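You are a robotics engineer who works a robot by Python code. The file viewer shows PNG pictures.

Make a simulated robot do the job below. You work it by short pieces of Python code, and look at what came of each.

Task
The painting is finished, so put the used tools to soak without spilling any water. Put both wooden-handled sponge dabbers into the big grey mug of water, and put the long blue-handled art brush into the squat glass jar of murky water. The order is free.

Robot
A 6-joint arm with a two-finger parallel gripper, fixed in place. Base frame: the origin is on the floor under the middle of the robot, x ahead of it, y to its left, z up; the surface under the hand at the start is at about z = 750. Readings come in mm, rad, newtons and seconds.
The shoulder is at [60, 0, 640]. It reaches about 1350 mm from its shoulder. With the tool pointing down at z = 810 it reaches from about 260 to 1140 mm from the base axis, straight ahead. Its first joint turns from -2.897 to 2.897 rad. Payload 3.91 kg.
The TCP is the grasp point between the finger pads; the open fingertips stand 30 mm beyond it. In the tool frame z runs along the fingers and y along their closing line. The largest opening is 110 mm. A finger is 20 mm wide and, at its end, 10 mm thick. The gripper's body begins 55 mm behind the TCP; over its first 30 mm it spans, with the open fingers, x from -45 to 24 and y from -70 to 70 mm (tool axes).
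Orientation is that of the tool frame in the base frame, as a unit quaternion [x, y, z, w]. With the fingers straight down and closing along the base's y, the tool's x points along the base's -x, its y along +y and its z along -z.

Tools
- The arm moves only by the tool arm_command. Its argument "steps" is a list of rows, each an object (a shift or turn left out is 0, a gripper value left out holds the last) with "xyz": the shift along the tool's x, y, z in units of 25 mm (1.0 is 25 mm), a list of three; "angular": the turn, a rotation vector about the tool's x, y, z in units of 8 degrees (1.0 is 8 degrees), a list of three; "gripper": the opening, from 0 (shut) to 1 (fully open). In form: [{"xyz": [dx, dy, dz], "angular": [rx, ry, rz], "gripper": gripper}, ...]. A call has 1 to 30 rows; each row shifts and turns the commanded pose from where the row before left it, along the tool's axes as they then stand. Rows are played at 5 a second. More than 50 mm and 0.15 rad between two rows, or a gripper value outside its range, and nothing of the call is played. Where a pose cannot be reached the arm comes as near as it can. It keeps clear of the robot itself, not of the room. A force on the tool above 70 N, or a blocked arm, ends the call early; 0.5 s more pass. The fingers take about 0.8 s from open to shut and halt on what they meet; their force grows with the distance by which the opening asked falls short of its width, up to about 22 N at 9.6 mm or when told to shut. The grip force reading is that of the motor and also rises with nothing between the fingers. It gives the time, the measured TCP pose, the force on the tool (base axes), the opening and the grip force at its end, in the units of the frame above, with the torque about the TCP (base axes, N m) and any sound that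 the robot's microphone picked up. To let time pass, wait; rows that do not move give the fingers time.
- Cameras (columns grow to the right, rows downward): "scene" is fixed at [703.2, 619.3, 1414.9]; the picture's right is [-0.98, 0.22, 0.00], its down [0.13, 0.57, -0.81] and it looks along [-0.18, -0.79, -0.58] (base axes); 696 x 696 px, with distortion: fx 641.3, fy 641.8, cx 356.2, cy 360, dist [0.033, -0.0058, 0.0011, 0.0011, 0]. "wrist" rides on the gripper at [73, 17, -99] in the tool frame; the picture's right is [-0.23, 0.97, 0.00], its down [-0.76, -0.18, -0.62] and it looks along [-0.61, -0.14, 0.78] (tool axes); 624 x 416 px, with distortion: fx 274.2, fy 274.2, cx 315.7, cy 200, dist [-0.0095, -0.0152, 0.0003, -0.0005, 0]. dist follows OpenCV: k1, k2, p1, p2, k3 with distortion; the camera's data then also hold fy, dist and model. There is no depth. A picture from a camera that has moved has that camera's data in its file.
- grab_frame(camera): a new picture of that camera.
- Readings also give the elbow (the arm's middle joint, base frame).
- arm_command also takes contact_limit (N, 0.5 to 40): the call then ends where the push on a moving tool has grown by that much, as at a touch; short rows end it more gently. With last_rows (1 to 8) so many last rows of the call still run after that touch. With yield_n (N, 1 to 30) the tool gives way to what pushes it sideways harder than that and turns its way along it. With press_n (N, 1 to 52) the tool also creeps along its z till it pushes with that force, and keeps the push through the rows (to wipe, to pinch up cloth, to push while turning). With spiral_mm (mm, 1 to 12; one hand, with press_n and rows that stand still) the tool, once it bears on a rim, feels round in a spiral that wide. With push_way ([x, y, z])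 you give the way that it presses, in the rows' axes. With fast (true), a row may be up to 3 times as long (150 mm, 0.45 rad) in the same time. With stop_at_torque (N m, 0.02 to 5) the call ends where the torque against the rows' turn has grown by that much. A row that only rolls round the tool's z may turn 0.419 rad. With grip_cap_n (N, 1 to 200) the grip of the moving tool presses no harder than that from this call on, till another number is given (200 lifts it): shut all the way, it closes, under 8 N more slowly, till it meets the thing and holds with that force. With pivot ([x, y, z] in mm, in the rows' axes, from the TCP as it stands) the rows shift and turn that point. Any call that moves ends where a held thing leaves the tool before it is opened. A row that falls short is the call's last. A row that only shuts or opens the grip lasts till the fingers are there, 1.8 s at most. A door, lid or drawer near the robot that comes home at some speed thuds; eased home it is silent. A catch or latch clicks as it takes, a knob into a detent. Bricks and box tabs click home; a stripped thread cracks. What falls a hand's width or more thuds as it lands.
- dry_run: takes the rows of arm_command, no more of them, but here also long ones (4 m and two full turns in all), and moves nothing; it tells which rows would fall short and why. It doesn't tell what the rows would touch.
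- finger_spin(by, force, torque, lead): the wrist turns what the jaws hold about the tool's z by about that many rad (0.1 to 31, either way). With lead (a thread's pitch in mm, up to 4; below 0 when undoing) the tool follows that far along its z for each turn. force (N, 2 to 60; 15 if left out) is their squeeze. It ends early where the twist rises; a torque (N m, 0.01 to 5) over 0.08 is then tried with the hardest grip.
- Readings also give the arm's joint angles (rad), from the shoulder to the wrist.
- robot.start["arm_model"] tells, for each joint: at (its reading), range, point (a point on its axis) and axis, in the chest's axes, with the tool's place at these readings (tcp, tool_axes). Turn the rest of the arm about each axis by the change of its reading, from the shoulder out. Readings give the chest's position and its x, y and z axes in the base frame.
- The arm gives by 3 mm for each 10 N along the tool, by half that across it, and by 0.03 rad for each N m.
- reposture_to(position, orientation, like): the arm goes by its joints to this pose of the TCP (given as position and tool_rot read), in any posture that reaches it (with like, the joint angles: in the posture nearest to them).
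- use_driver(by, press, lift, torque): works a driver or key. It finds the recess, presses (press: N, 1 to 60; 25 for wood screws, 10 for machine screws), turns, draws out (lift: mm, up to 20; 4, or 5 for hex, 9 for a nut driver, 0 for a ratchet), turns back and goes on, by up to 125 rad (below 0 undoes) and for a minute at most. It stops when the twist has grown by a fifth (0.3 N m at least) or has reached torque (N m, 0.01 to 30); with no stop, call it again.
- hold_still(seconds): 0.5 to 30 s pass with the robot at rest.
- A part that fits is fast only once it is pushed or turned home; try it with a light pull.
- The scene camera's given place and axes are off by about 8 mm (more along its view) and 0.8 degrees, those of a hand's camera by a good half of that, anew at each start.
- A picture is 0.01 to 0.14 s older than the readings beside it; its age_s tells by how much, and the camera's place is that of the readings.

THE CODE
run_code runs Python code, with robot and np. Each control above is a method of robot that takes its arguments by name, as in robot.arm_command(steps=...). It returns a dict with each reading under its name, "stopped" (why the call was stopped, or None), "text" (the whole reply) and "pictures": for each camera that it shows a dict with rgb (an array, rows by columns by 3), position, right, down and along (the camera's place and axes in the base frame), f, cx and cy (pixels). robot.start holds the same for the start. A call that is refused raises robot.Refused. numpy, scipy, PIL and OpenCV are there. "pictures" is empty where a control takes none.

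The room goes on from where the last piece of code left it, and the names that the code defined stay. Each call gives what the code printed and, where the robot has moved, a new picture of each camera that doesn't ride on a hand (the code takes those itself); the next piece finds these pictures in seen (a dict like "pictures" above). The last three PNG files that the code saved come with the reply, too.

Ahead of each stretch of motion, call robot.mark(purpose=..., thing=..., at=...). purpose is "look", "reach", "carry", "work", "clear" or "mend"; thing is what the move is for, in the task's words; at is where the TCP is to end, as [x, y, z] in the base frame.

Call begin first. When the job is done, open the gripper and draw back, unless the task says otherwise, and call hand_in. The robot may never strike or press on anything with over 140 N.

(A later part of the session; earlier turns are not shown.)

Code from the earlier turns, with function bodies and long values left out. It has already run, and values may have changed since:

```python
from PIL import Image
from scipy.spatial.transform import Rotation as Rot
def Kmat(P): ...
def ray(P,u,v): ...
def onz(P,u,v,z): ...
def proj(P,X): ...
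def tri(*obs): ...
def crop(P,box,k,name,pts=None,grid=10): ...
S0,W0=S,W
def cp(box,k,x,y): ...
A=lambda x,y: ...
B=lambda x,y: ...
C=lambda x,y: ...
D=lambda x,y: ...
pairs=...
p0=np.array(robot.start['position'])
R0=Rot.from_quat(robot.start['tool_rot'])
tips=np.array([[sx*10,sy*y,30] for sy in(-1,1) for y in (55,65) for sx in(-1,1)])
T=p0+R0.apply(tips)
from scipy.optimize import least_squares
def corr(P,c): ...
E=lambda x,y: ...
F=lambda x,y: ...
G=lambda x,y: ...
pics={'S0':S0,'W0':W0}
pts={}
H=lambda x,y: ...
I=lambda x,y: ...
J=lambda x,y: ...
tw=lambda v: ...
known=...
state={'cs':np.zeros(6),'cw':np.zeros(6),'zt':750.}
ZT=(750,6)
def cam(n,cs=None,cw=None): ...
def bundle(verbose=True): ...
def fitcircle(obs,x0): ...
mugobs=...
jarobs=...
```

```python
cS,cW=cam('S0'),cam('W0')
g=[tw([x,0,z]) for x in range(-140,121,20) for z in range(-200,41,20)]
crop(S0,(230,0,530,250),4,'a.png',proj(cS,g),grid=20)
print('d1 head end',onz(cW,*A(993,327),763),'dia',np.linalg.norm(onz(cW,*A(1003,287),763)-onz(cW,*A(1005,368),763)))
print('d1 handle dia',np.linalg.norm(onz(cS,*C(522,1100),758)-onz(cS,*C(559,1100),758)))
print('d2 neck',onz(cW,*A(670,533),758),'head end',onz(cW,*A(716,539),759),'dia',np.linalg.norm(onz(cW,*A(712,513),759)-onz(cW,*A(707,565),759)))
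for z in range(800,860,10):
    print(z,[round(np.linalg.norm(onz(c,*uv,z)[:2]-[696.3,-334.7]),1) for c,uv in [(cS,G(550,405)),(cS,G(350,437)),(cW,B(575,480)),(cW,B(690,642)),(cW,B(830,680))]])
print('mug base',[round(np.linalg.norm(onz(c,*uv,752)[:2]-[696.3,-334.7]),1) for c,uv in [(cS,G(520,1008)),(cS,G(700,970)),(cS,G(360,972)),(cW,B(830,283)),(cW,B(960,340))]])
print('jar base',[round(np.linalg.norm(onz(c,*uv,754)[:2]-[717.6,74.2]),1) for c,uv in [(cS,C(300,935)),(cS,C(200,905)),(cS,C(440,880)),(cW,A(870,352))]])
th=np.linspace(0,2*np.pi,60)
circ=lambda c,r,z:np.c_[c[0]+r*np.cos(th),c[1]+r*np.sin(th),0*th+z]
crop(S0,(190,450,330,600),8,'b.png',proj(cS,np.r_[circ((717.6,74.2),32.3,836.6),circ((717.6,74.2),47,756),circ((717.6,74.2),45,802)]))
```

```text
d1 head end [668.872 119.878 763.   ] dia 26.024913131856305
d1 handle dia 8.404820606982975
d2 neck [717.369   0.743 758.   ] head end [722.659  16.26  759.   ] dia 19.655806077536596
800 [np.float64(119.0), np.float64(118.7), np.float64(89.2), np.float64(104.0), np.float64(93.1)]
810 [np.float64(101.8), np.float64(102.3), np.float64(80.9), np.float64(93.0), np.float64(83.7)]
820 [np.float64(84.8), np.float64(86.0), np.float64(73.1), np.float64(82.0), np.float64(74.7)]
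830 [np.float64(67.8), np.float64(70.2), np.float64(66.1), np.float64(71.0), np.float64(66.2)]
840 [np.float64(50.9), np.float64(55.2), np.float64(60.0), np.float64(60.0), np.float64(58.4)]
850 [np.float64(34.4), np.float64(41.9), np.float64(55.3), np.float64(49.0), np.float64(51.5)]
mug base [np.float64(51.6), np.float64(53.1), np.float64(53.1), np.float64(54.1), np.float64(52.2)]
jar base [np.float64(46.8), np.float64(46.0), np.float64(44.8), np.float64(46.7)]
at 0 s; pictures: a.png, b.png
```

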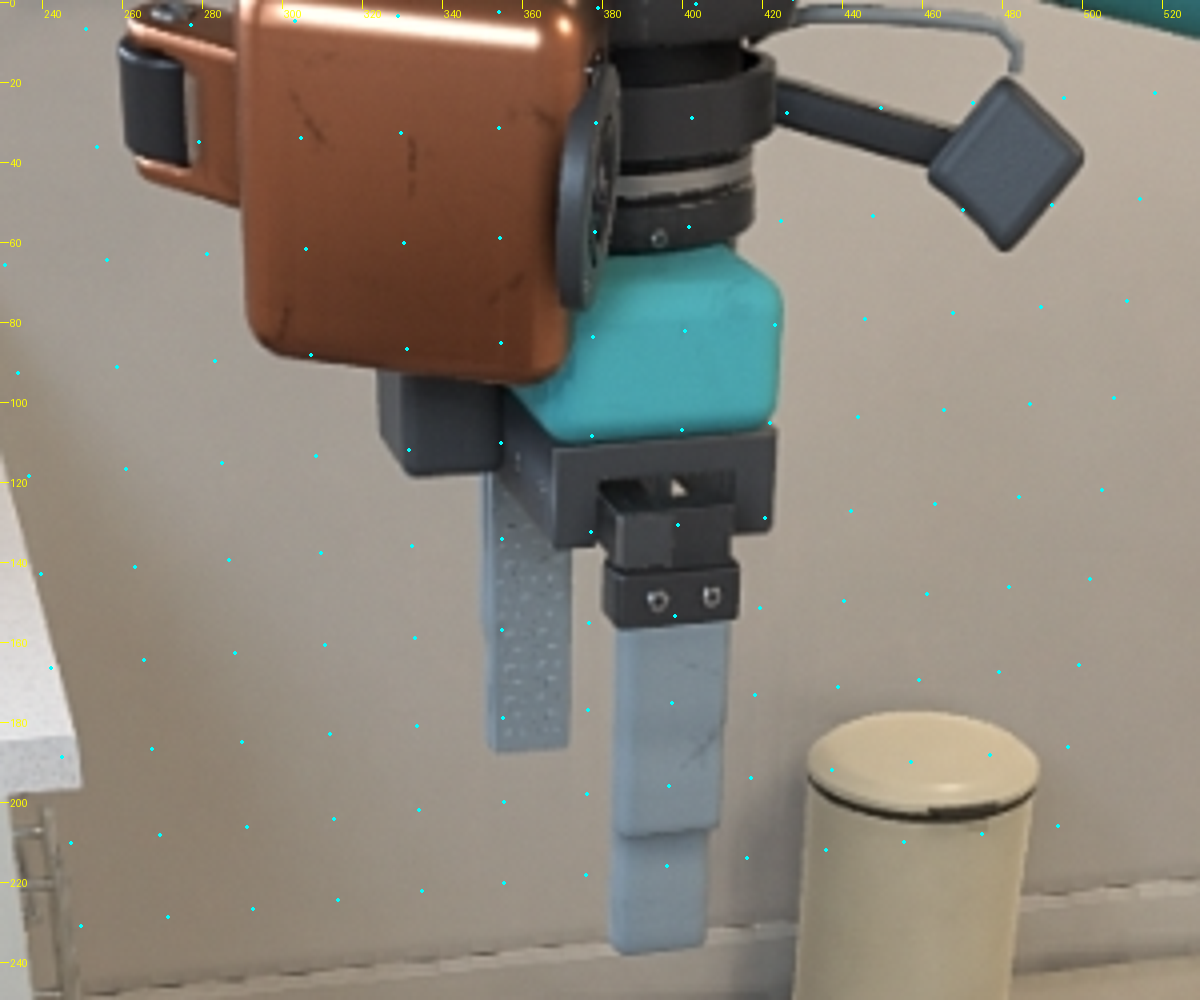

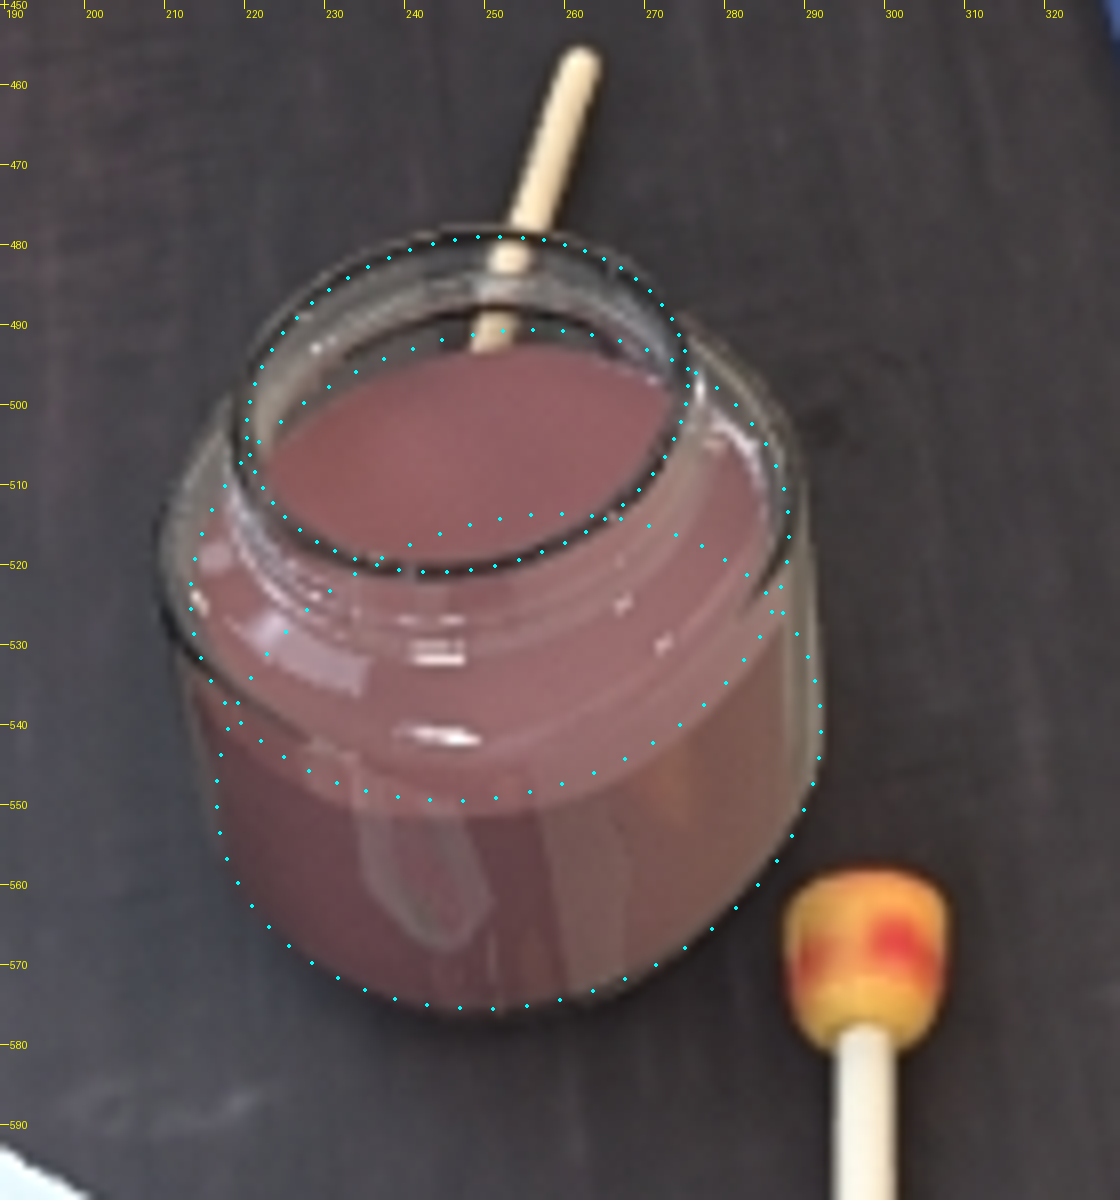

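```python
from scipy.spatial.transform import Slerp
am=robot.start['arm_model'];chp=np.array(robot.start['chest position']);chR=np.array(robot.start['chest axes']).T
JI=[0,1,3,4,5,6]
def fk(q,full=False):
    Rm=np.eye(3);t=np.zeros(3);P=[]
    for i in JI:
        a=np.array(am['axis'][i]);a=a/np.linalg.norm(a);p=np.array(am['point'][i])
        P.append(chp+chR@(Rm@p+t))
        r=Rot.from_rotvec(a*(q[i]-am['at'][i])).as_matrix()
        t=t+Rm@(p-r@p);Rm=Rm@r
    out=chp+chR@(Rm@np.array(am['tcp'])+t),Rot.from_matrix(chR@Rm@np.array(am['tool_axes']).T)
    return (*out,np.array(P)) if full else out
def ik(p,R,q0):
    q=np.array(q0,float)
    def res(x):
        q[JI]=x;pp,RR=fk(q);return np.r_[pp-p,300*(RR*R.inv()).as_rotvec()]
    o=least_squares(res,q[JI].copy());q[JI]=o.x;return q
ez=np.array([0,0,1.])
def unit(v): v=np.array(v,float);return v/np.linalg.norm(v)
def frame(xdir,tilt):
    # xdir: level direction of the tool's x; tilt>0 swings the fingers toward xdir
    d=unit([xdir[0],xdir[1],0]);a=np.radians(tilt)
    z=np.sin(a)*d-np.cos(a)*ez;x=np.cos(a)*d+np.sin(a)*ez
    return Rot.from_matrix(np.c_[x,np.cross(z,x),z])
def grasp_pose(Gp,R,zlow):
    c=min([R.apply([sx*10,0,30]) for sx in(-1,1)],key=lambda v:v[2])
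    return np.array([Gp[0],Gp[1],zlow])-c
last=robot.start
def cur(): return np.array(last['position'],float),Rot.from_quat(last['tool_rot'])
def torows(poses,start=None):
    p,R=start or cur();rows=[]
    for pp,RR,g in poses:
        r={'xyz':(R.inv().apply(pp-p)/25).tolist(),'angular':(np.degrees((R.inv()*RR).as_rotvec())/8).tolist()}
        if g is not None:r['gripper']=float(g)
        rows.append(r);p,R=pp,RR
    return rows
def sstep(s,a=0,b=1):
    t=np.clip((s-a)/(b-a),0,1);return t*t*(3-2*t)
def bez(ctrl,s):
    from math import comb
    n=len(ctrl)-1;s=np.asarray(s)[:,None];return sum(comb(n,i)*s**i*(1-s)**(n-i)*np.array(c,float) for i,c in enumerate(ctrl))
def timed(P,Rs,gs=None,vmax=40,wmax=.12,ramp=3):
    ds=np.maximum(np.linalg.norm(np.diff(P,axis=0),axis=1)/vmax,(Rs[:-1].inv()*Rs[1:]).magnitude()/wmax)+1e-9
    L=np.r_[0,np.cumsum(ds)];n=1
    while True:
        v=np.minimum(1,np.minimum(np.arange(1,n+1),np.arange(n,0,-1))/(ramp+.5))
        if v.sum()>=L[-1]:break
        n+=1
    u=np.minimum(np.cumsum(v)/v.sum()*L[-1],L[-1]);sl=Slerp(L,Rs)
    return [(np.array([np.interp(x,L,P[:,k]) for k in range(3)]),sl(x),None if gs is None else np.interp(x,L,gs)) for x in u]
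ss=np.linspace(0,1,301)
def slerp(Ra,Rb,t): return Slerp([0,1],Rot.concatenate([Ra,Rb]))(t)
def joints(poses,q=None):
    q=last['joint angles'] if q is None else q;Q=[]
    for p,R,_ in poses: q=ik(p,R,q);Q.append(q.copy())
    return np.array(Q)
def go(poses,start=None,**kw):
    global last
    last=robot.arm_command(steps=torows(poses,start),**kw)
    p,R=cur();print(last['text']);print('err',(p-poses[-1][0]).round(1),np.degrees((R*poses[-1][1].inv()).as_rotvec()).round(2),'stopped',last['stopped'])
def snap(i):
    pics['S%s'%i]=robot.grab_frame(camera='scene')['pictures']['scene'];pics['W%s'%i]=robot.grab_frame(camera='wrist')['pictures']['wrist']
    tp[i]=cur()
tp={0:(p0,R0)}
X=state['X'];d1=unit(X['d1 neck']-X['d1 end']);G1=X['d1 end']+22*d1
R1=frame(d1,35);P1=grasp_pose(G1,R1,751)
d2=unit(np.array([717.4,.7,758])-X['d2 end']);G2=X['d2 end']+20*d2
R2=frame(-d2,-30);P2=grasp_pose(G2,R2,751)
R3=frame([0,-1],35);P3=grasp_pose([591.5,-20,0],R3,751)
Rm1=frame([0,-1],-30);Rm2=frame([-.3,-1],30);Rj=frame([0,-1],-35)
q=last['joint angles']
for n,p,R in [('g1',P1,R1),('m1',np.array([696,-340,842])-Rm1.apply([0,0,30]),Rm1),('g2',P2,R2),('m2',np.array([696,-330,842])-Rm2.apply([0,0,30]),Rm2),('g3',P3,R3),('j',np.array([718,120,890])-Rj.apply([0,0,30]),Rj)]:
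    q=ik(p,R,q);print(n,p.round(),q.round(2),fk(q,True)[2][2:].round().tolist())
pre1=P1+np.array([0,0,100])
path=timed(bez([p0,p0+[40,70,-60],pre1+[0,0,110],pre1],ss),slerp(R0,R1,ss),1-(1-.33)*sstep(ss,.1,.8))
print(len(path));print(joints(path));print(robot.dry_run(steps=torows(path))['text'])
```

```text
g1 [684. 211. 781.] [-0.47  0.31  0.    1.79 -0.49  1.44 -0.78] [[262.0, 104.0, 1189.0], [418.0, 182.0, 1139.0], [703.0, 327.0, 949.0], [697.0, 287.0, 892.0]]
m1 [ 696. -355.  868.] [ 0.62  0.36  0.    1.54  0.42  1.57 -2.27] [[264.0, -146.0, 1178.0], [410.0, -252.0, 1166.0], [696.0, -457.0, 1046.0], [696.0, -422.0, 985.0]]
g2 [695. -67. 782.] [ 0.27  0.16  0.    1.98  0.61  1.06 -1.84] [[196.0, -36.0, 1217.0], [362.0, -82.0, 1161.0], [664.0, -164.0, 960.0], [674.0, -131.0, 899.0]]
m2 [ 700. -316.  868.] [ 0.31  0.23  0.    1.72 -0.56  1.23 -1.39] [[230.0, -55.0, 1206.0], [401.0, -111.0, 1184.0], [730.0, -217.0, 1046.0], [720.0, -251.0, 985.0]]
g3 [592. -11. 781.] [-0.2   0.04  0.    2.15 -0.66  1.18 -1.04] [[129.0, 15.0, 1230.0], [295.0, 48.0, 1166.0], [591.0, 107.0, 949.0], [591.0, 66.0, 892.0]]
j [718. 103. 915.] [ 0.02  0.14  0.    1.77  0.64  1.31 -1.79] [[187.0, -2.0, 1220.0], [367.0, -7.0, 1206.0], [718.0, -15.0, 1083.0], [718.0, 25.0, 1025.0]]
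16
[[-0.115 -0.097  0.     1.432 -0.008  1.821  0.084]
 [-0.138 -0.083  0.     1.435 -0.025  1.826  0.045]
 [-0.172 -0.061  0.     1.441 -0.051  1.831 -0.014]
 [-0.209 -0.033  0.     1.452 -0.081  1.832 -0.083]
 [-0.245 -0.004  0.     1.464 -0.113  1.827 -0.154]
 [-0.278  0.026  0.     1.478 -0.146  1.818 -0.225]
 [-0.309  0.058  0.     1.493 -0.18   1.805 -0.298]
 [-0.337  0.089  0.     1.51  -0.215  1.789 -0.371]
 [-0.363  0.121  0.     1.527 -0.251  1.769 -0.444]
 [-0.387  0.151  0.     1.547 -0.289  1.745 -0.517]
 [-0.408  0.18   0.     1.568 -0.327  1.719 -0.59 ]
 [-0.428  0.205  0.     1.593 -0.367  1.689 -0.663]
 [-0.445  0.228  0.     1.622 -0.408  1.657 -0.735]
 [-0.458  0.243  0.     1.65  -0.444  1.627 -0.795]
 [-0.465  0.251  0.     1.671 -0.469  1.605 -0.835]
 [-0.469  0.255  0.     1.682 -0.482  1.594 -0.855]]
every row is in reach
at 0 s; pictures: scene
```

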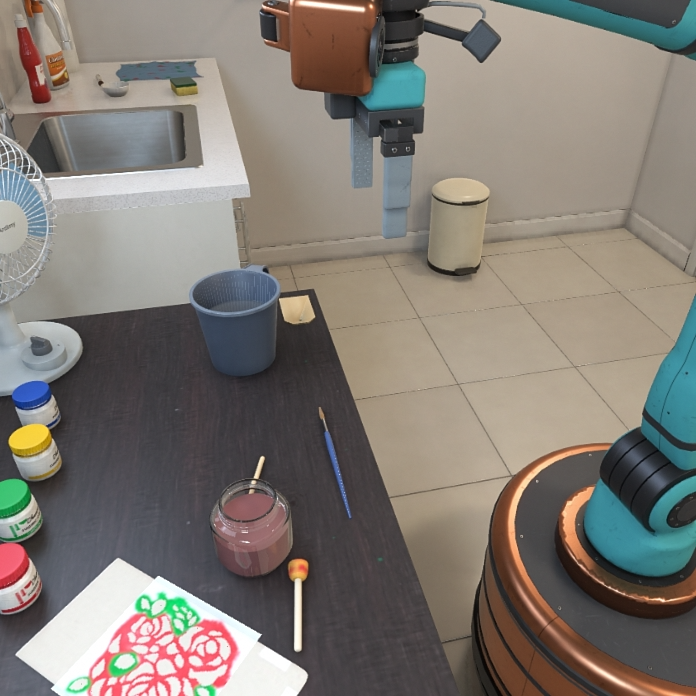

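```python
robot.mark(purpose='reach',thing='wooden-handled sponge dabber (orange)',at=P1.tolist())
go(path);snap(1)
Image.fromarray(pics['W1']['rgb']).resize((1248,832),Image.LANCZOS).save('w.png')
```

```text
time: 4.4
position: [683.0, 211.9, 882.7]
tool_rot: [-0.616, 0.728, -0.197, -0.227]
force: [0.2, -0.3, 0.2]
moment: [0.02, 0.0, 0.0]
width: 35.7
finger_force: 0.2
joint angles: [-0.473, 0.243, 0.0, 1.688, -0.483, 1.595, -0.846]
elbow: [228.2, 81.6, 1205.4]
joints allow a turn about the tool's z of: [3.84, -2.094]
chest position: [63.3, 0.6, 639.9]
chest axes: [[1.0, 0.0, -0.0037], [0.0, 1.0, -0.0014], [0.0037, 0.0014, 1.0]]
err [-1.2  1.2  1.4] [-0.05 -0.41 -0.12] stopped None
at 4 s; pictures: scene, w.png
```

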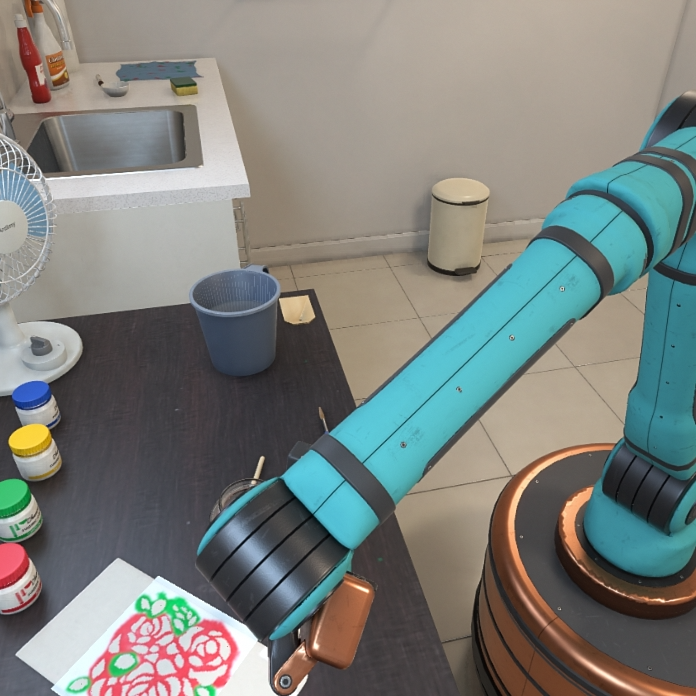

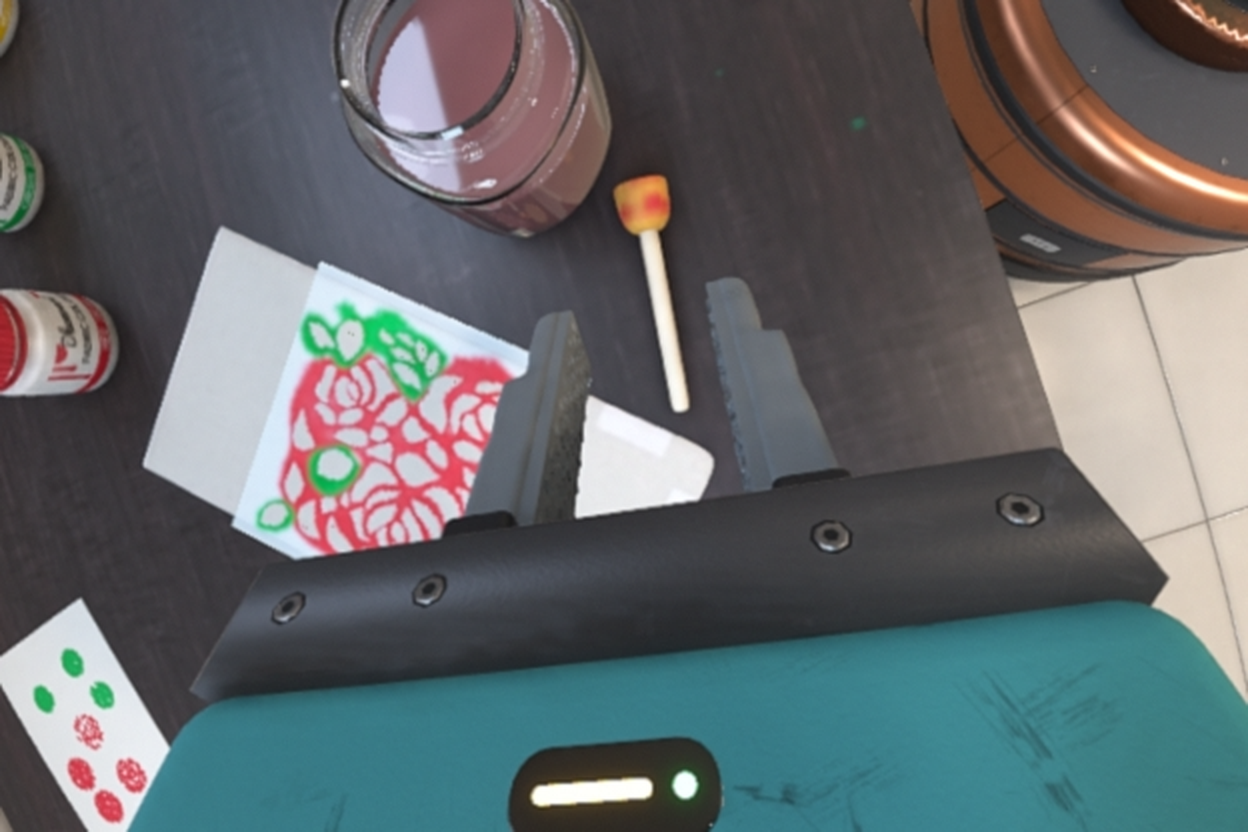

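```python
nm=list(pts);pr=proj(cam('W1'),[state['X'][k] for k in nm])
for k,p in zip(nm,pr):print(k,p.round(1))
crop(pics['W1'],(280,20,450,220),6,'a.png',pr)
crop(pics['W1'],(60,100,230,290),6,'b.png',pr)
crop(pics['S1'],(230,540,400,696),6,'c.png')
```

```text
brush tip [ 293.8 -195.2]
ferrule/blue [ 313.7 -167.3]
brush end [376.4  -7.7]
d1 end [336.5 201.9]
d1 neck [319.8 111. ]
d2 end [225.6 -96.5]
green dot [355.8  31. ]
paper corner [291.3 185.7]
table corner [ 512.1 1839.5]
tag c1 [ 478.8 1421.2]
tag c2 [ 491.7 1018.7]
tagdot [341.1 375.9]
gdot2 [ 272.8 -135.8]
whitedot [162.3  43. ]
gdot3 [426.1  56.7]
card1 [105.6 108.4]
card2 [ 67.5 228.9]
pap2 [156.  125.9]
pap3 [111.5 258.4]
leaf [162.7 229.2]
leaf2 [132.9 253.2]
at 4 s; pictures: a.png, b.png, c.png
```

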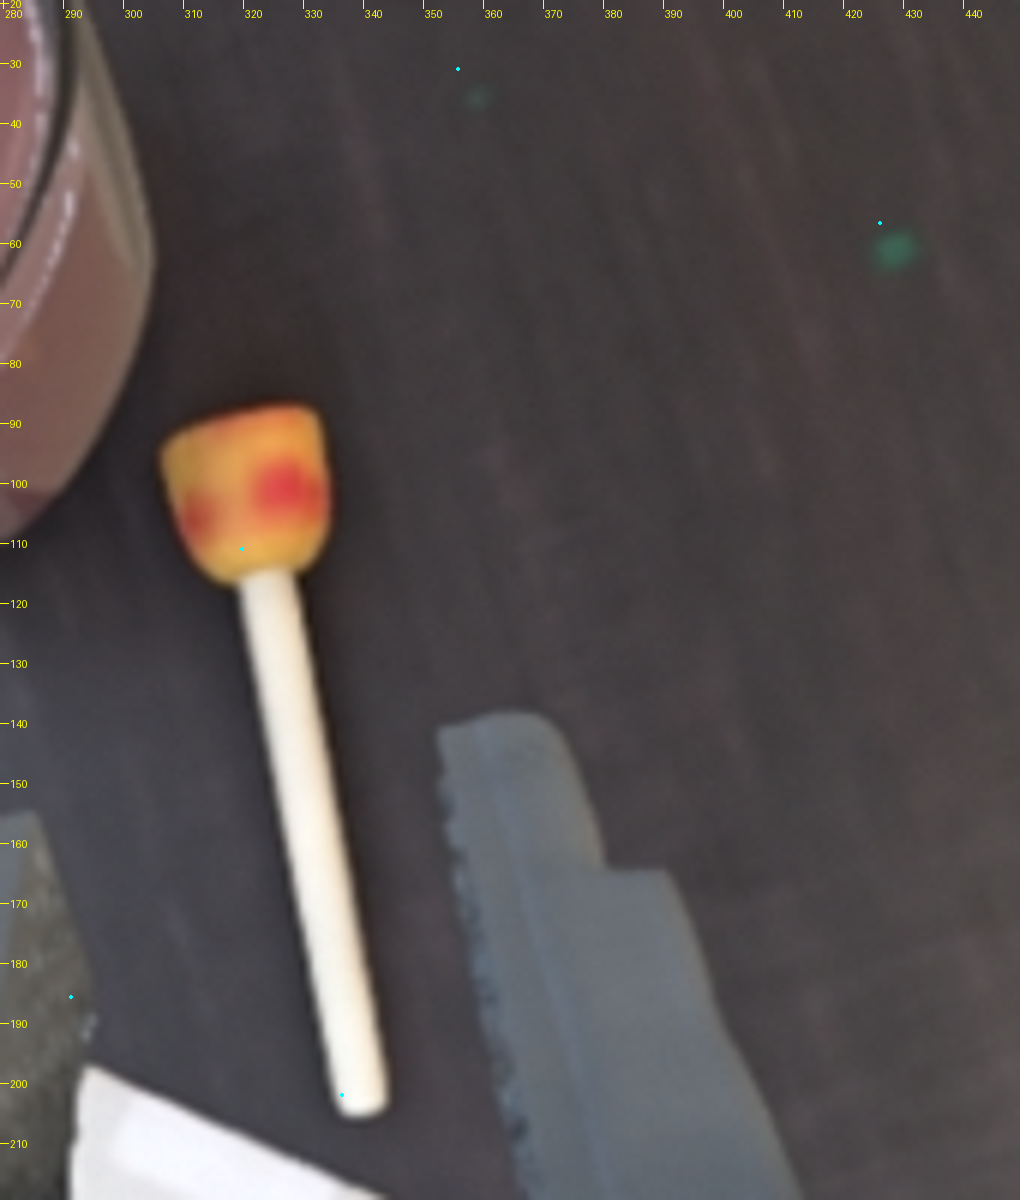

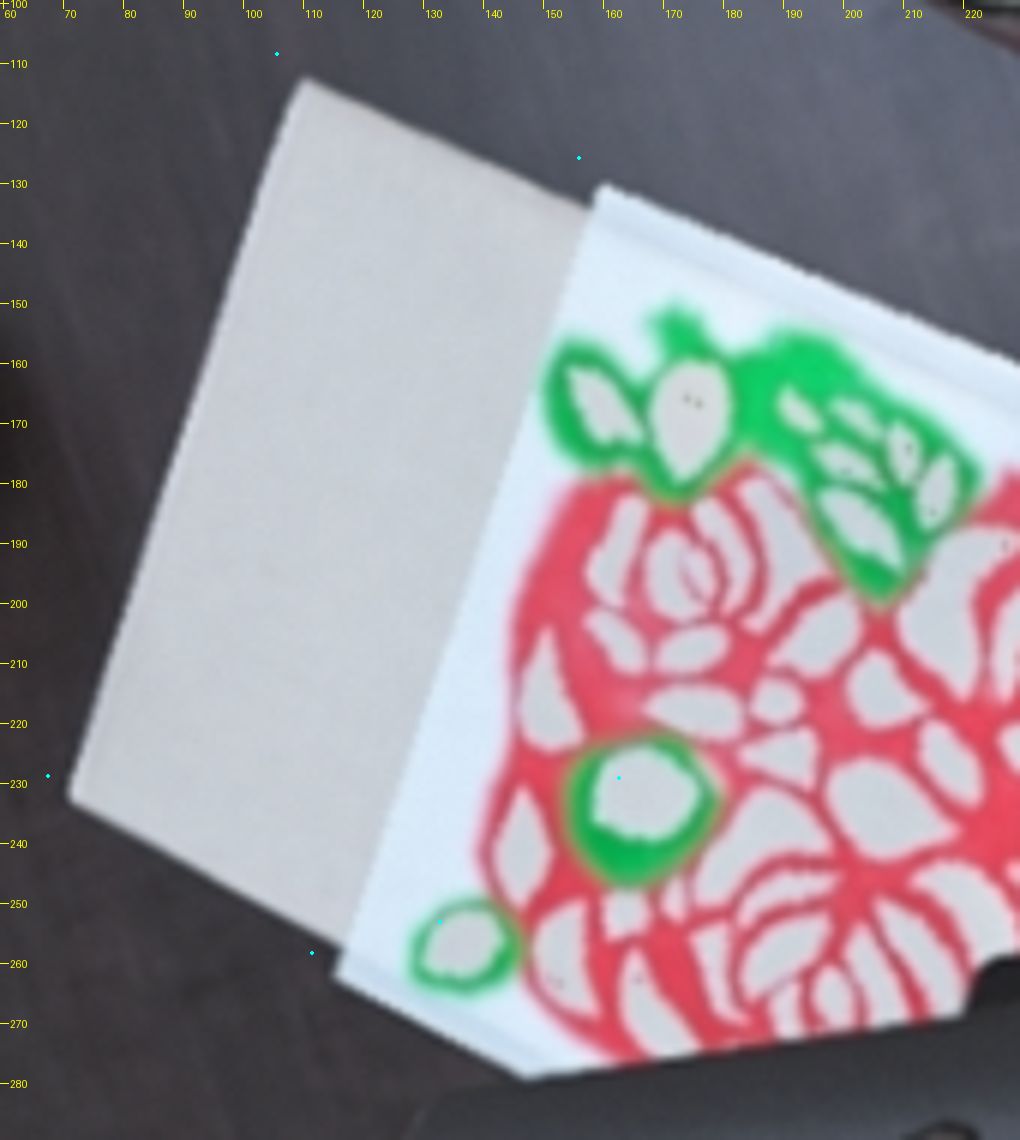

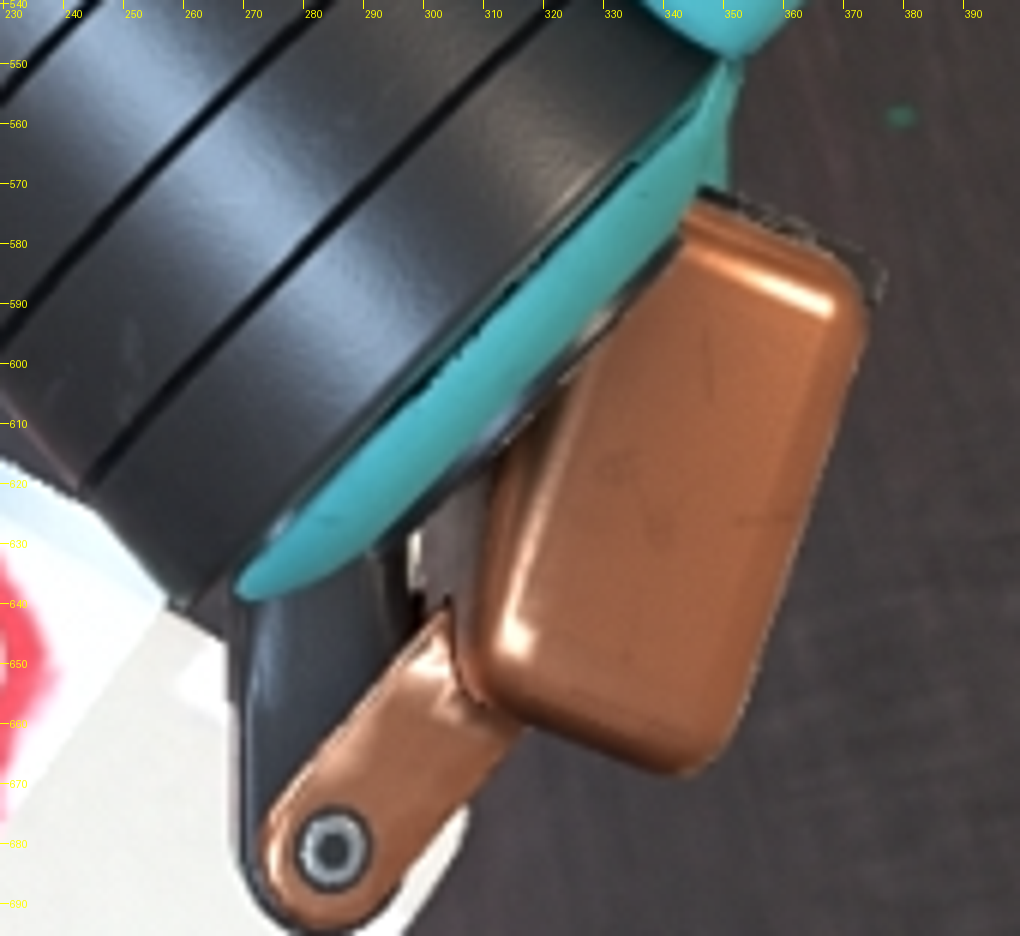

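```python
for i in (0,1):
    p,R=tp[i];P=pics['W%d'%i];print(R.inv().apply(P['position']-p),R.inv().apply([P['right'],P['down'],P['along']]).ravel())
a=lambda x,y:cp((280,20),6,x,y);b=lambda x,y:cp((60,100),6,x,y);c=lambda x,y:cp((230,540),6,x,y);e=lambda x,y:cp((230,0),4,x,y)
for k,uv in {'d1 end':a(364,1113),'d1 neck':a(267,574),'green dot':a(477,98),'gdot3':a(894,250),'card1':b(303,75),'card2':b(66,799),'pap2':b(600,181),'pap3':b(332,977),'leaf':b(645,794),'leaf2':b(466,945)}.items(): pts[k][2]['W1']=uv
bundle()
def totool(n,i):
    P=dict(cam(n));p,R=tp[i];P['position']=R.inv().apply(P['position']-p)
    for k in('right','down','along'):P[k]=R.inv().apply(P[k])
    return P
T0,T1=totool('S0',0),totool('S1',1)
print('bolt',tri((T0,*e(165,12)),(T1,*c(333,851))))
print('top corner',tri((T0,*e(565,22)),(T1,*c(845,310))),tri((T0,*e(255,0)),(T1,*c(700,745))))
```

```text
[  75.601   16.9   -100.549] [-0.226  0.974 -0.001 -0.761 -0.178 -0.624 -0.608 -0.14   0.782]
[ 74.987  18.971 -99.651] [-0.225  0.974 -0.001 -0.763 -0.177 -0.622 -0.606 -0.139  0.783]
cs [-5.79  -7.855  2.865 -0.759  0.202 -0.031] cw [-3.565  0.398 -2.674  0.324  0.201 -0.671] zt 747.2226425895986 +- 1.1917124864317457 rms 0.49937687714137025
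brush tip [ 589.5 -164.8  754.7] [1.2 1.7 2.1] [('W0', [-0.0, 0.1]), ('S0', [0.1, 0.0])]
ferrule/blue [ 589.4 -103.   757.1] [1.  1.5 2. ] [('W0', [-0.0, 0.0]), ('S0', [0.0, 0.0])]
brush end [589.   62.  750.6] [0.7 1.  1.8] [('W0', [0.1, -0.2]), ('S0', [-0.2, -0.0])]
d1 end [683.6 226.9 752.9] [0.5 0.5 1.6] [('W0', [-0.1, 0.2]), ('S0', [0.1, 0.0]), ('W1', [0.0, -0.0])]
d1 neck [670.2 144.7 759.9] [0.5 0.6 1.7] [('W0', [0.2, 0.0]), ('S0', [0.2, 0.2]), ('W1', [-0.2, -0.2])]
d2 end [689.4 -77.3 751.1] [1.1 1.5 1.9] [('W0', [0.0, -0.1]), ('S0', [-0.1, -0.0])]
green dot [616.3  85.3 747.2] [0.5 0.6 1.2] [('W0', [-0.1, -0.1]), ('S0', [0.0, 0.2]), ('W1', [-0.1, -0.1])]
paper corner [720.  198.1 749.2] [0.7 0.8 1.5] [('W0', [-0.4, -0.6]), ('S0', [-0.2, 0.2])]
table corner [ 532.6 -550.6  747.2] [2.2 2.6 1.2] [('W0', [-0.1, 0.2]), ('S0', [0.1, 0.2])]
tag c1 [ 549.1 -521.3  751.6] [2.2 4.6 3.7] [('W0', [0.0, -0.0]), ('S0', [-0.0, -0.0])]
tag c2 [ 610.2 -518.3  754.2] [2.3 4.3 3.4] [('W0', [0.0, -0.2]), ('S0', [-0.1, -0.1])]
tagdot [ 579.1 -431.2  751.6] [1.9 3.5 3.1] [('W0', [0.0, -0.0]), ('S0', [-0.0, -0.0])]
gdot2 [ 589.9 -301.6  747.2] [1.6 1.7 1.2] [('W0', [-0.2, -0.0]), ('S0', [-0.1, 0.3])]
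whitedot [797.6  18.6 747.2] [1.  0.9 1.2] [('W0', [0.2, 0.2]), ('S0', [0.1, -0.1])]
gdot3 [566.5 130.4 747.2] [0.4 0.6 1.2] [('W0', [0.0, -0.3]), ('S0', [-0.3, 0.2]), ('W1', [-0.0, -0.1])]
card1 [883.   54.2 747.3] [1.1 1.  1.3] [('W0', [0.1, 0.5]), ('S0', [0.3, -0.3]), ('W1', [-0.1, 0.2])]
card2 [981.9 158.8 747.6] [1.3 1.1 1.3] [('W0', [0.4, -0.1]), ('S0', [-0.2, -0.3]), ('W1', [0.2, 0.0])]
pap2 [833.9  93.5 748.3] [0.9 0.8 1.4] [('W0', [0.1, 0.3]), ('S0', [-0.2, -0.2]), ('W1', [0.3, 0.0])]
pap3 [938.3 207.1 748.6] [1.1 1.  1.3] [('W0', [0.1, -0.1]), ('S0', [-0.1, 0.0]), ('W1', [0.0, -0.1])]
leaf [866.4 195.3 747.5] [0.9 0.8 1.4] [('W0', [-0.2, 0.1]), ('S0', [0.3, -0.1]), ('W1', [-0.2, 0.3])]
leaf2 [910.3 209.5 748.1] [1.  0.9 1.3] [('W0', [0.1, 0.1]), ('S0', [0.3, 0.3]), ('W1', [-0.4, -0.1])]
S0 [-0.3 -0.4]
S0 [ 0.3 -0.4]
S0 [-1.1 -0.8]
W0 [ 1.1 -0.3]
W0 [0.2 0.4]
W0 [-0.1  0.1]
W0 [-0.6  0.5]
bolt (array([ -86.033,    4.319, -142.899]), [0.4, 0.4])
top corner (array([ -26.01 ,   69.987, -148.015]), [1.0, 1.0]) (array([ -75.476,   49.355, -150.122]), [0.0, 0.0])
at 4 s; pictures: none, as the robot has not moved
```

```python
def tie(i):
    p,R=tp[i];P=dict(pics['W%s'%i]);P.setdefault('raw',np.array(P['position']));P['position']=p+R.apply([73,17,-99]);pics['W%s'%i]=P;print('cam offset',P['raw']-P['position'])
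def snap(i):
    pics['S%s'%i]=robot.grab_frame(camera='scene')['pictures']['scene'];pics['W%s'%i]=robot.grab_frame(camera='wrist')['pictures']['wrist']
    tp[i]=cur();tie(i)
    Image.fromarray(pics['W%s'%i]['rgb']).resize((1248,832),Image.LANCZOS).save('w.png')
tie(0);tie(1)
p,R=tp[1]
known+=[('W1',p+R.apply([10,17.85,30]),a(436,728),1.),('W1',p+R.apply([10,-17.85,30]),a(37,808),1.)]
bundle()
print('mug',fitcircle(mugobs,[700,-300,890,65]));print('jar',fitcircle(jarobs,[720,90,830,30]))
```

```text
cam offset [-2.598 -0.1    1.554]
cam offset [-2.161 -0.914  1.659]
cs [-6.094 -8.481  1.636 -0.828  0.159  0.158] cw [-4.204 -0.972 -5.022  0.144  0.21  -0.56 ] zt 747.3653996380016 +- 1.1626151595474539 rms 0.48244098199580276
brush tip [ 591.  -164.5  754.5] [1.1 1.7 2.1] [('W0', [-0.0, 0.1]), ('S0', [0.1, 0.0])]
ferrule/blue [ 591.  -102.7  756.9] [1.  1.5 1.9] [('W0', [-0.0, 0.0]), ('S0', [0.0, 0.0])]
brush end [590.8  62.2 750.2] [0.7 1.  1.7] [('W0', [0.1, -0.3]), ('S0', [-0.2, -0.1])]
d1 end [685.7 227.1 752.7] [0.5 0.5 1.6] [('W0', [-0.0, 0.2]), ('S0', [0.0, 0.0]), ('W1', [0.1, -0.0])]
d1 neck [672.3 144.7 759.6] [0.4 0.6 1.7] [('W0', [0.2, 0.0]), ('S0', [0.1, 0.1]), ('W1', [-0.1, -0.1])]
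d2 end [691.2 -77.3 751.1] [1.1 1.4 1.9] [('W0', [0.0, -0.1]), ('S0', [-0.0, -0.0])]
green dot [618.2  85.6 747.4] [0.4 0.6 1.2] [('W0', [0.0, -0.1]), ('S0', [-0.0, 0.0]), ('W1', [-0.0, -0.0])]
paper corner [722.1 198.3 749.2] [0.7 0.8 1.5] [('W0', [-0.4, -0.6]), ('S0', [-0.3, 0.2])]
table corner [ 533.6 -549.4  747.4] [2.2 2.5 1.2] [('W0', [-0.1, 0.2]), ('S0', [0.2, 0.2])]
tag c1 [ 550.2 -520.5  751.5] [2.1 4.6 3.7] [('W0', [-0.0, 0.0]), ('S0', [0.0, 0.0])]
tag c2 [ 611.2 -517.8  754.2] [2.2 4.3 3.4] [('W0', [0.0, -0.1]), ('S0', [-0.1, -0.1])]
tagdot [ 580.2 -430.6  751.5] [1.9 3.5 3.1] [('W0', [-0.0, 0.0]), ('S0', [0.0, 0.0])]
gdot2 [ 591.2 -301.   747.4] [1.5 1.6 1.2] [('W0', [-0.2, 0.0]), ('S0', [-0.1, 0.3])]
whitedot [799.7  18.4 747.3] [1.  0.9 1.2] [('W0', [0.2, 0.2]), ('S0', [0.1, -0.1])]
gdot3 [568.4 130.8 747.4] [0.4 0.6 1.2] [('W0', [0.1, -0.3]), ('S0', [-0.3, -0.1]), ('W1', [0.0, -0.0])]
card1 [885.2  53.9 747.4] [1.1 1.  1.3] [('W0', [0.1, 0.4]), ('S0', [0.4, -0.2]), ('W1', [-0.2, 0.2])]
card2 [984.6 158.4 747.9] [1.2 1.1 1.3] [('W0', [0.3, -0.1]), ('S0', [-0.2, -0.2]), ('W1', [0.1, -0.0])]
pap2 [836.1  93.3 748.4] [0.9 0.8 1.4] [('W0', [0.1, 0.3]), ('S0', [-0.1, -0.1]), ('W1', [0.3, 0.0])]
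pap3 [940.9 206.8 749. ] [1.1 1.  1.3] [('W0', [0.0, -0.1]), ('S0', [-0.1, 0.1]), ('W1', [0.1, -0.2])]
leaf [868.9 195.2 747.8] [0.9 0.8 1.3] [('W0', [-0.2, 0.2]), ('S0', [0.3, -0.0]), ('W1', [-0.2, 0.3])]
leaf2 [912.9 209.4 748.4] [1.  0.9 1.3] [('W0', [0.0, 0.1]), ('S0', [0.3, 0.3]), ('W1', [-0.3, -0.2])]
S0 [-0.  -0.3]
S0 [ 0.5 -0.4]
S0 [-0.8 -0.8]
W0 [ 0.6 -0.5]
W0 [-0.1  0.3]
W0 [ 0.  -0.5]
W0 [-0.5 -0.1]
W1 [-0.7  0.8]
W1 [0.5 0.3]
mug (array([ 696.909, -332.896,  886.438,   71.4  ]), np.float64(1.1244256618834838))
jar (array([717.617,  76.662, 834.32 ,  32.427]), np.float64(0.9635904309039562))
at 4 s; pictures: none, as the robot has not moved
```

```python
X=state['X'];d1=unit(X['d1 neck']-X['d1 end']);G1=X['d1 end']+21*d1
R1=frame(d1,35);P1=grasp_pose(G1,R1,748.7)
robot.mark(purpose='reach',thing='wooden-handled sponge dabber (orange)',at=P1.tolist())
def line(pb,Rb,g=None,start=None,g0=None,**kw):
    p,R=start or cur()
    g0=last['width']/110 if g0 is None else g0
    return timed(bez([p,pb],ss),slerp(R,Rb,ss),None if g is None else g0+(g-g0)*sstep(ss,0,.5),**kw)
path=line(P1+[0,0,6],R1,vmax=28,ramp=2)
path=[(p,R,.27) for p,R,_ in path]
go(path);snap(2)
nm=list(pts);pr=proj(cam('W2'),[state['X'][k] for k in nm])
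crop(pics['W2'],(200,0,420,240),5,'a.png',pr)
```

```text
time: 6.1
position: [681.3, 215.7, 785.7]
tool_rot: [-0.617, 0.726, -0.194, -0.233]
force: [-0.7, 0.1, -0.1]
moment: [-0.01, -0.01, -0.02]
width: 29.9
finger_force: 0.0
joint angles: [-0.476, 0.305, 0.0, 1.791, -0.482, 1.459, -0.773]
elbow: [255.8, 100.1, 1193.1]
joints allow a turn about the tool's z of: [3.665, -2.094]
chest position: [63.4, 0.7, 639.8]
chest axes: [[1.0, 0.0, -0.004], [0.0, 1.0, -0.0015], [0.004, 0.0015, 1.0]]
err [-2.5  0.4  0.7] [-0.24  0.38 -0.1 ] stopped None
cam offset [-0.151 -1.524  0.922]
at 6 s; pictures: scene, w.png, a.png
```

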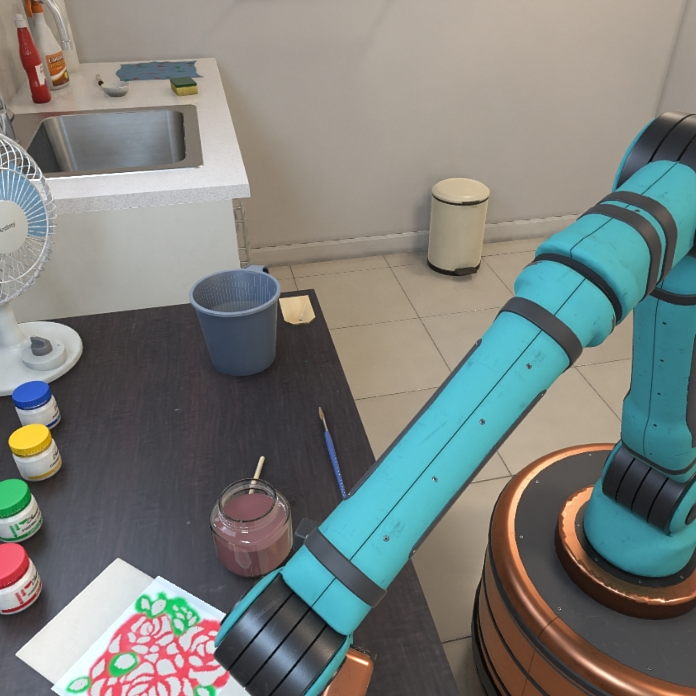

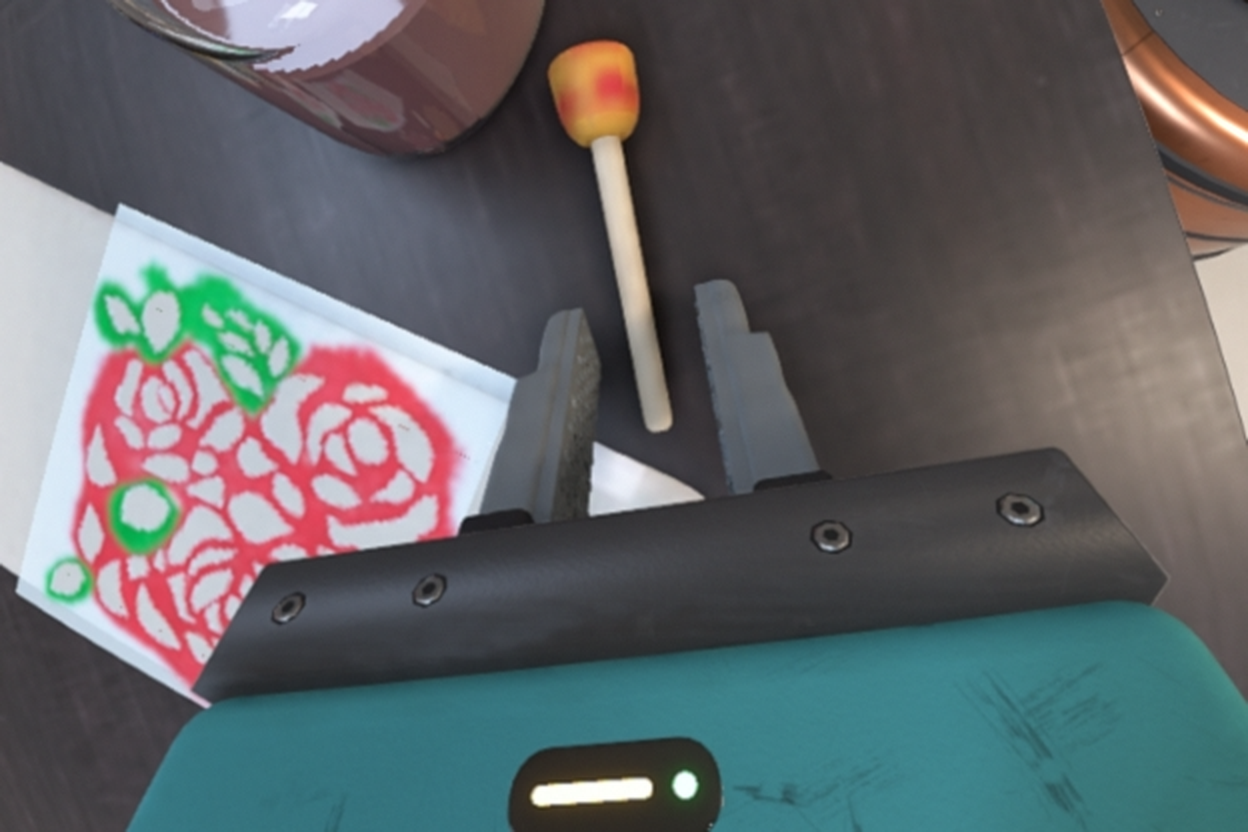

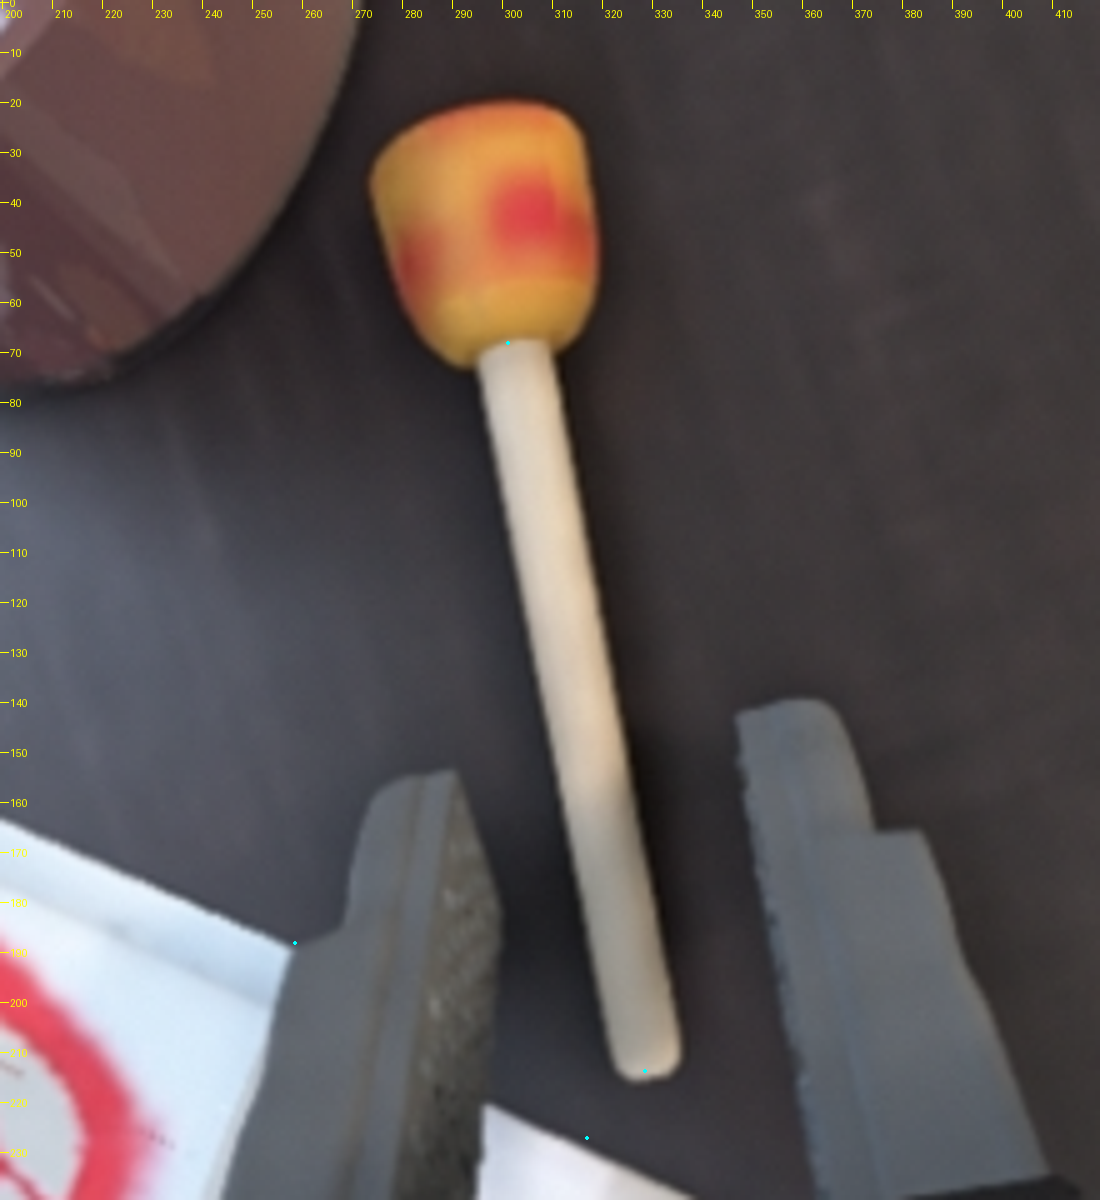

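```python
crop(pics['W2'],(0,90,180,310),5,'b.png',pr)
a=lambda x,y:cp((200,0),5,x,y)
p,R=cur();T2=totool('W2',2)
for k,uv,z in[('end',a(648,1075),752),('neck',a(514,345),759)]:
    print(k,R.inv().apply(onz(cam('W2'),*uv,z)-p))
```

```text
end [-29.767  -2.499  20.198]
neck [42.827 -2.237 63.027]
at 6 s; pictures: b.png
```

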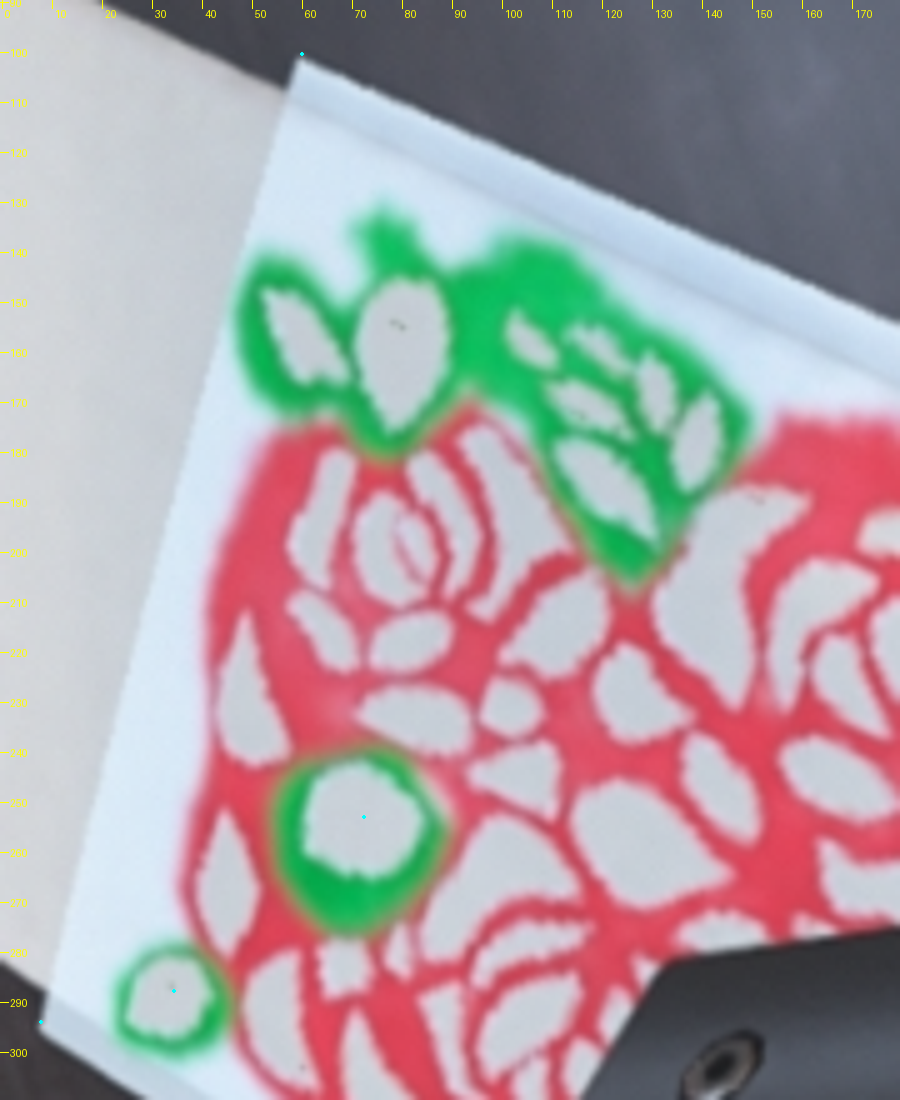

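```python
b=lambda x,y:cp((0,90),5,x,y)
for k,uv in {'d1 end':a(648,1075),'d1 neck':a(514,347),'pap2':b(296,56),'pap3':b(38,1031),'leaf':b(361,819),'leaf2':b(170,996)}.items(): pts[k][2]['W2']=uv
bundle(False)
X=state['X'];d1=unit(X['d1 neck']-X['d1 end']);G1=X['d1 end']+21*d1
R1=frame(d1,35);P1=grasp_pose(G1,R1,state['zt']+1.0);print(P1)
robot.mark(purpose='reach',thing='wooden-handled sponge dabber (orange)',at=P1.tolist())
path=line(P1,cur()[1],vmax=2.5,ramp=0)
go(path,contact_limit=3)
```

```text
cs [-5.655 -8.308  2.403 -0.807  0.126  0.131] cw [-4.51  -1.083 -5.458  0.103  0.293 -0.579] zt 748.5012698205387 +- 0.9256694802828878 rms 0.5330563681729207
[683.545 215.683 779.812]
time: 7.0
position: [683.8, 214.1, 779.5]
tool_rot: [-0.617, 0.727, -0.194, -0.232]
force: [-0.8, 0.1, 3.5]
moment: [-0.04, -0.02, 0.01]
width: 29.8
finger_force: 0.1
joint angles: [-0.476, 0.311, 0.0, 1.794, -0.483, 1.45, -0.77]
elbow: [260.9, 104.0, 1188.9]
joints allow a turn about the tool's z of: [3.665, -2.094]
chest position: [63.4, 0.7, 639.8]
chest axes: [[1.0, 0.0, -0.0039], [0.0, 1.0, -0.0015], [0.0039, 0.0015, 1.0]]
err [ 0.3 -1.6 -0.3] [ 0.09 -0.11 -0.05] stopped None
at 7 s; pictures: scene
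```

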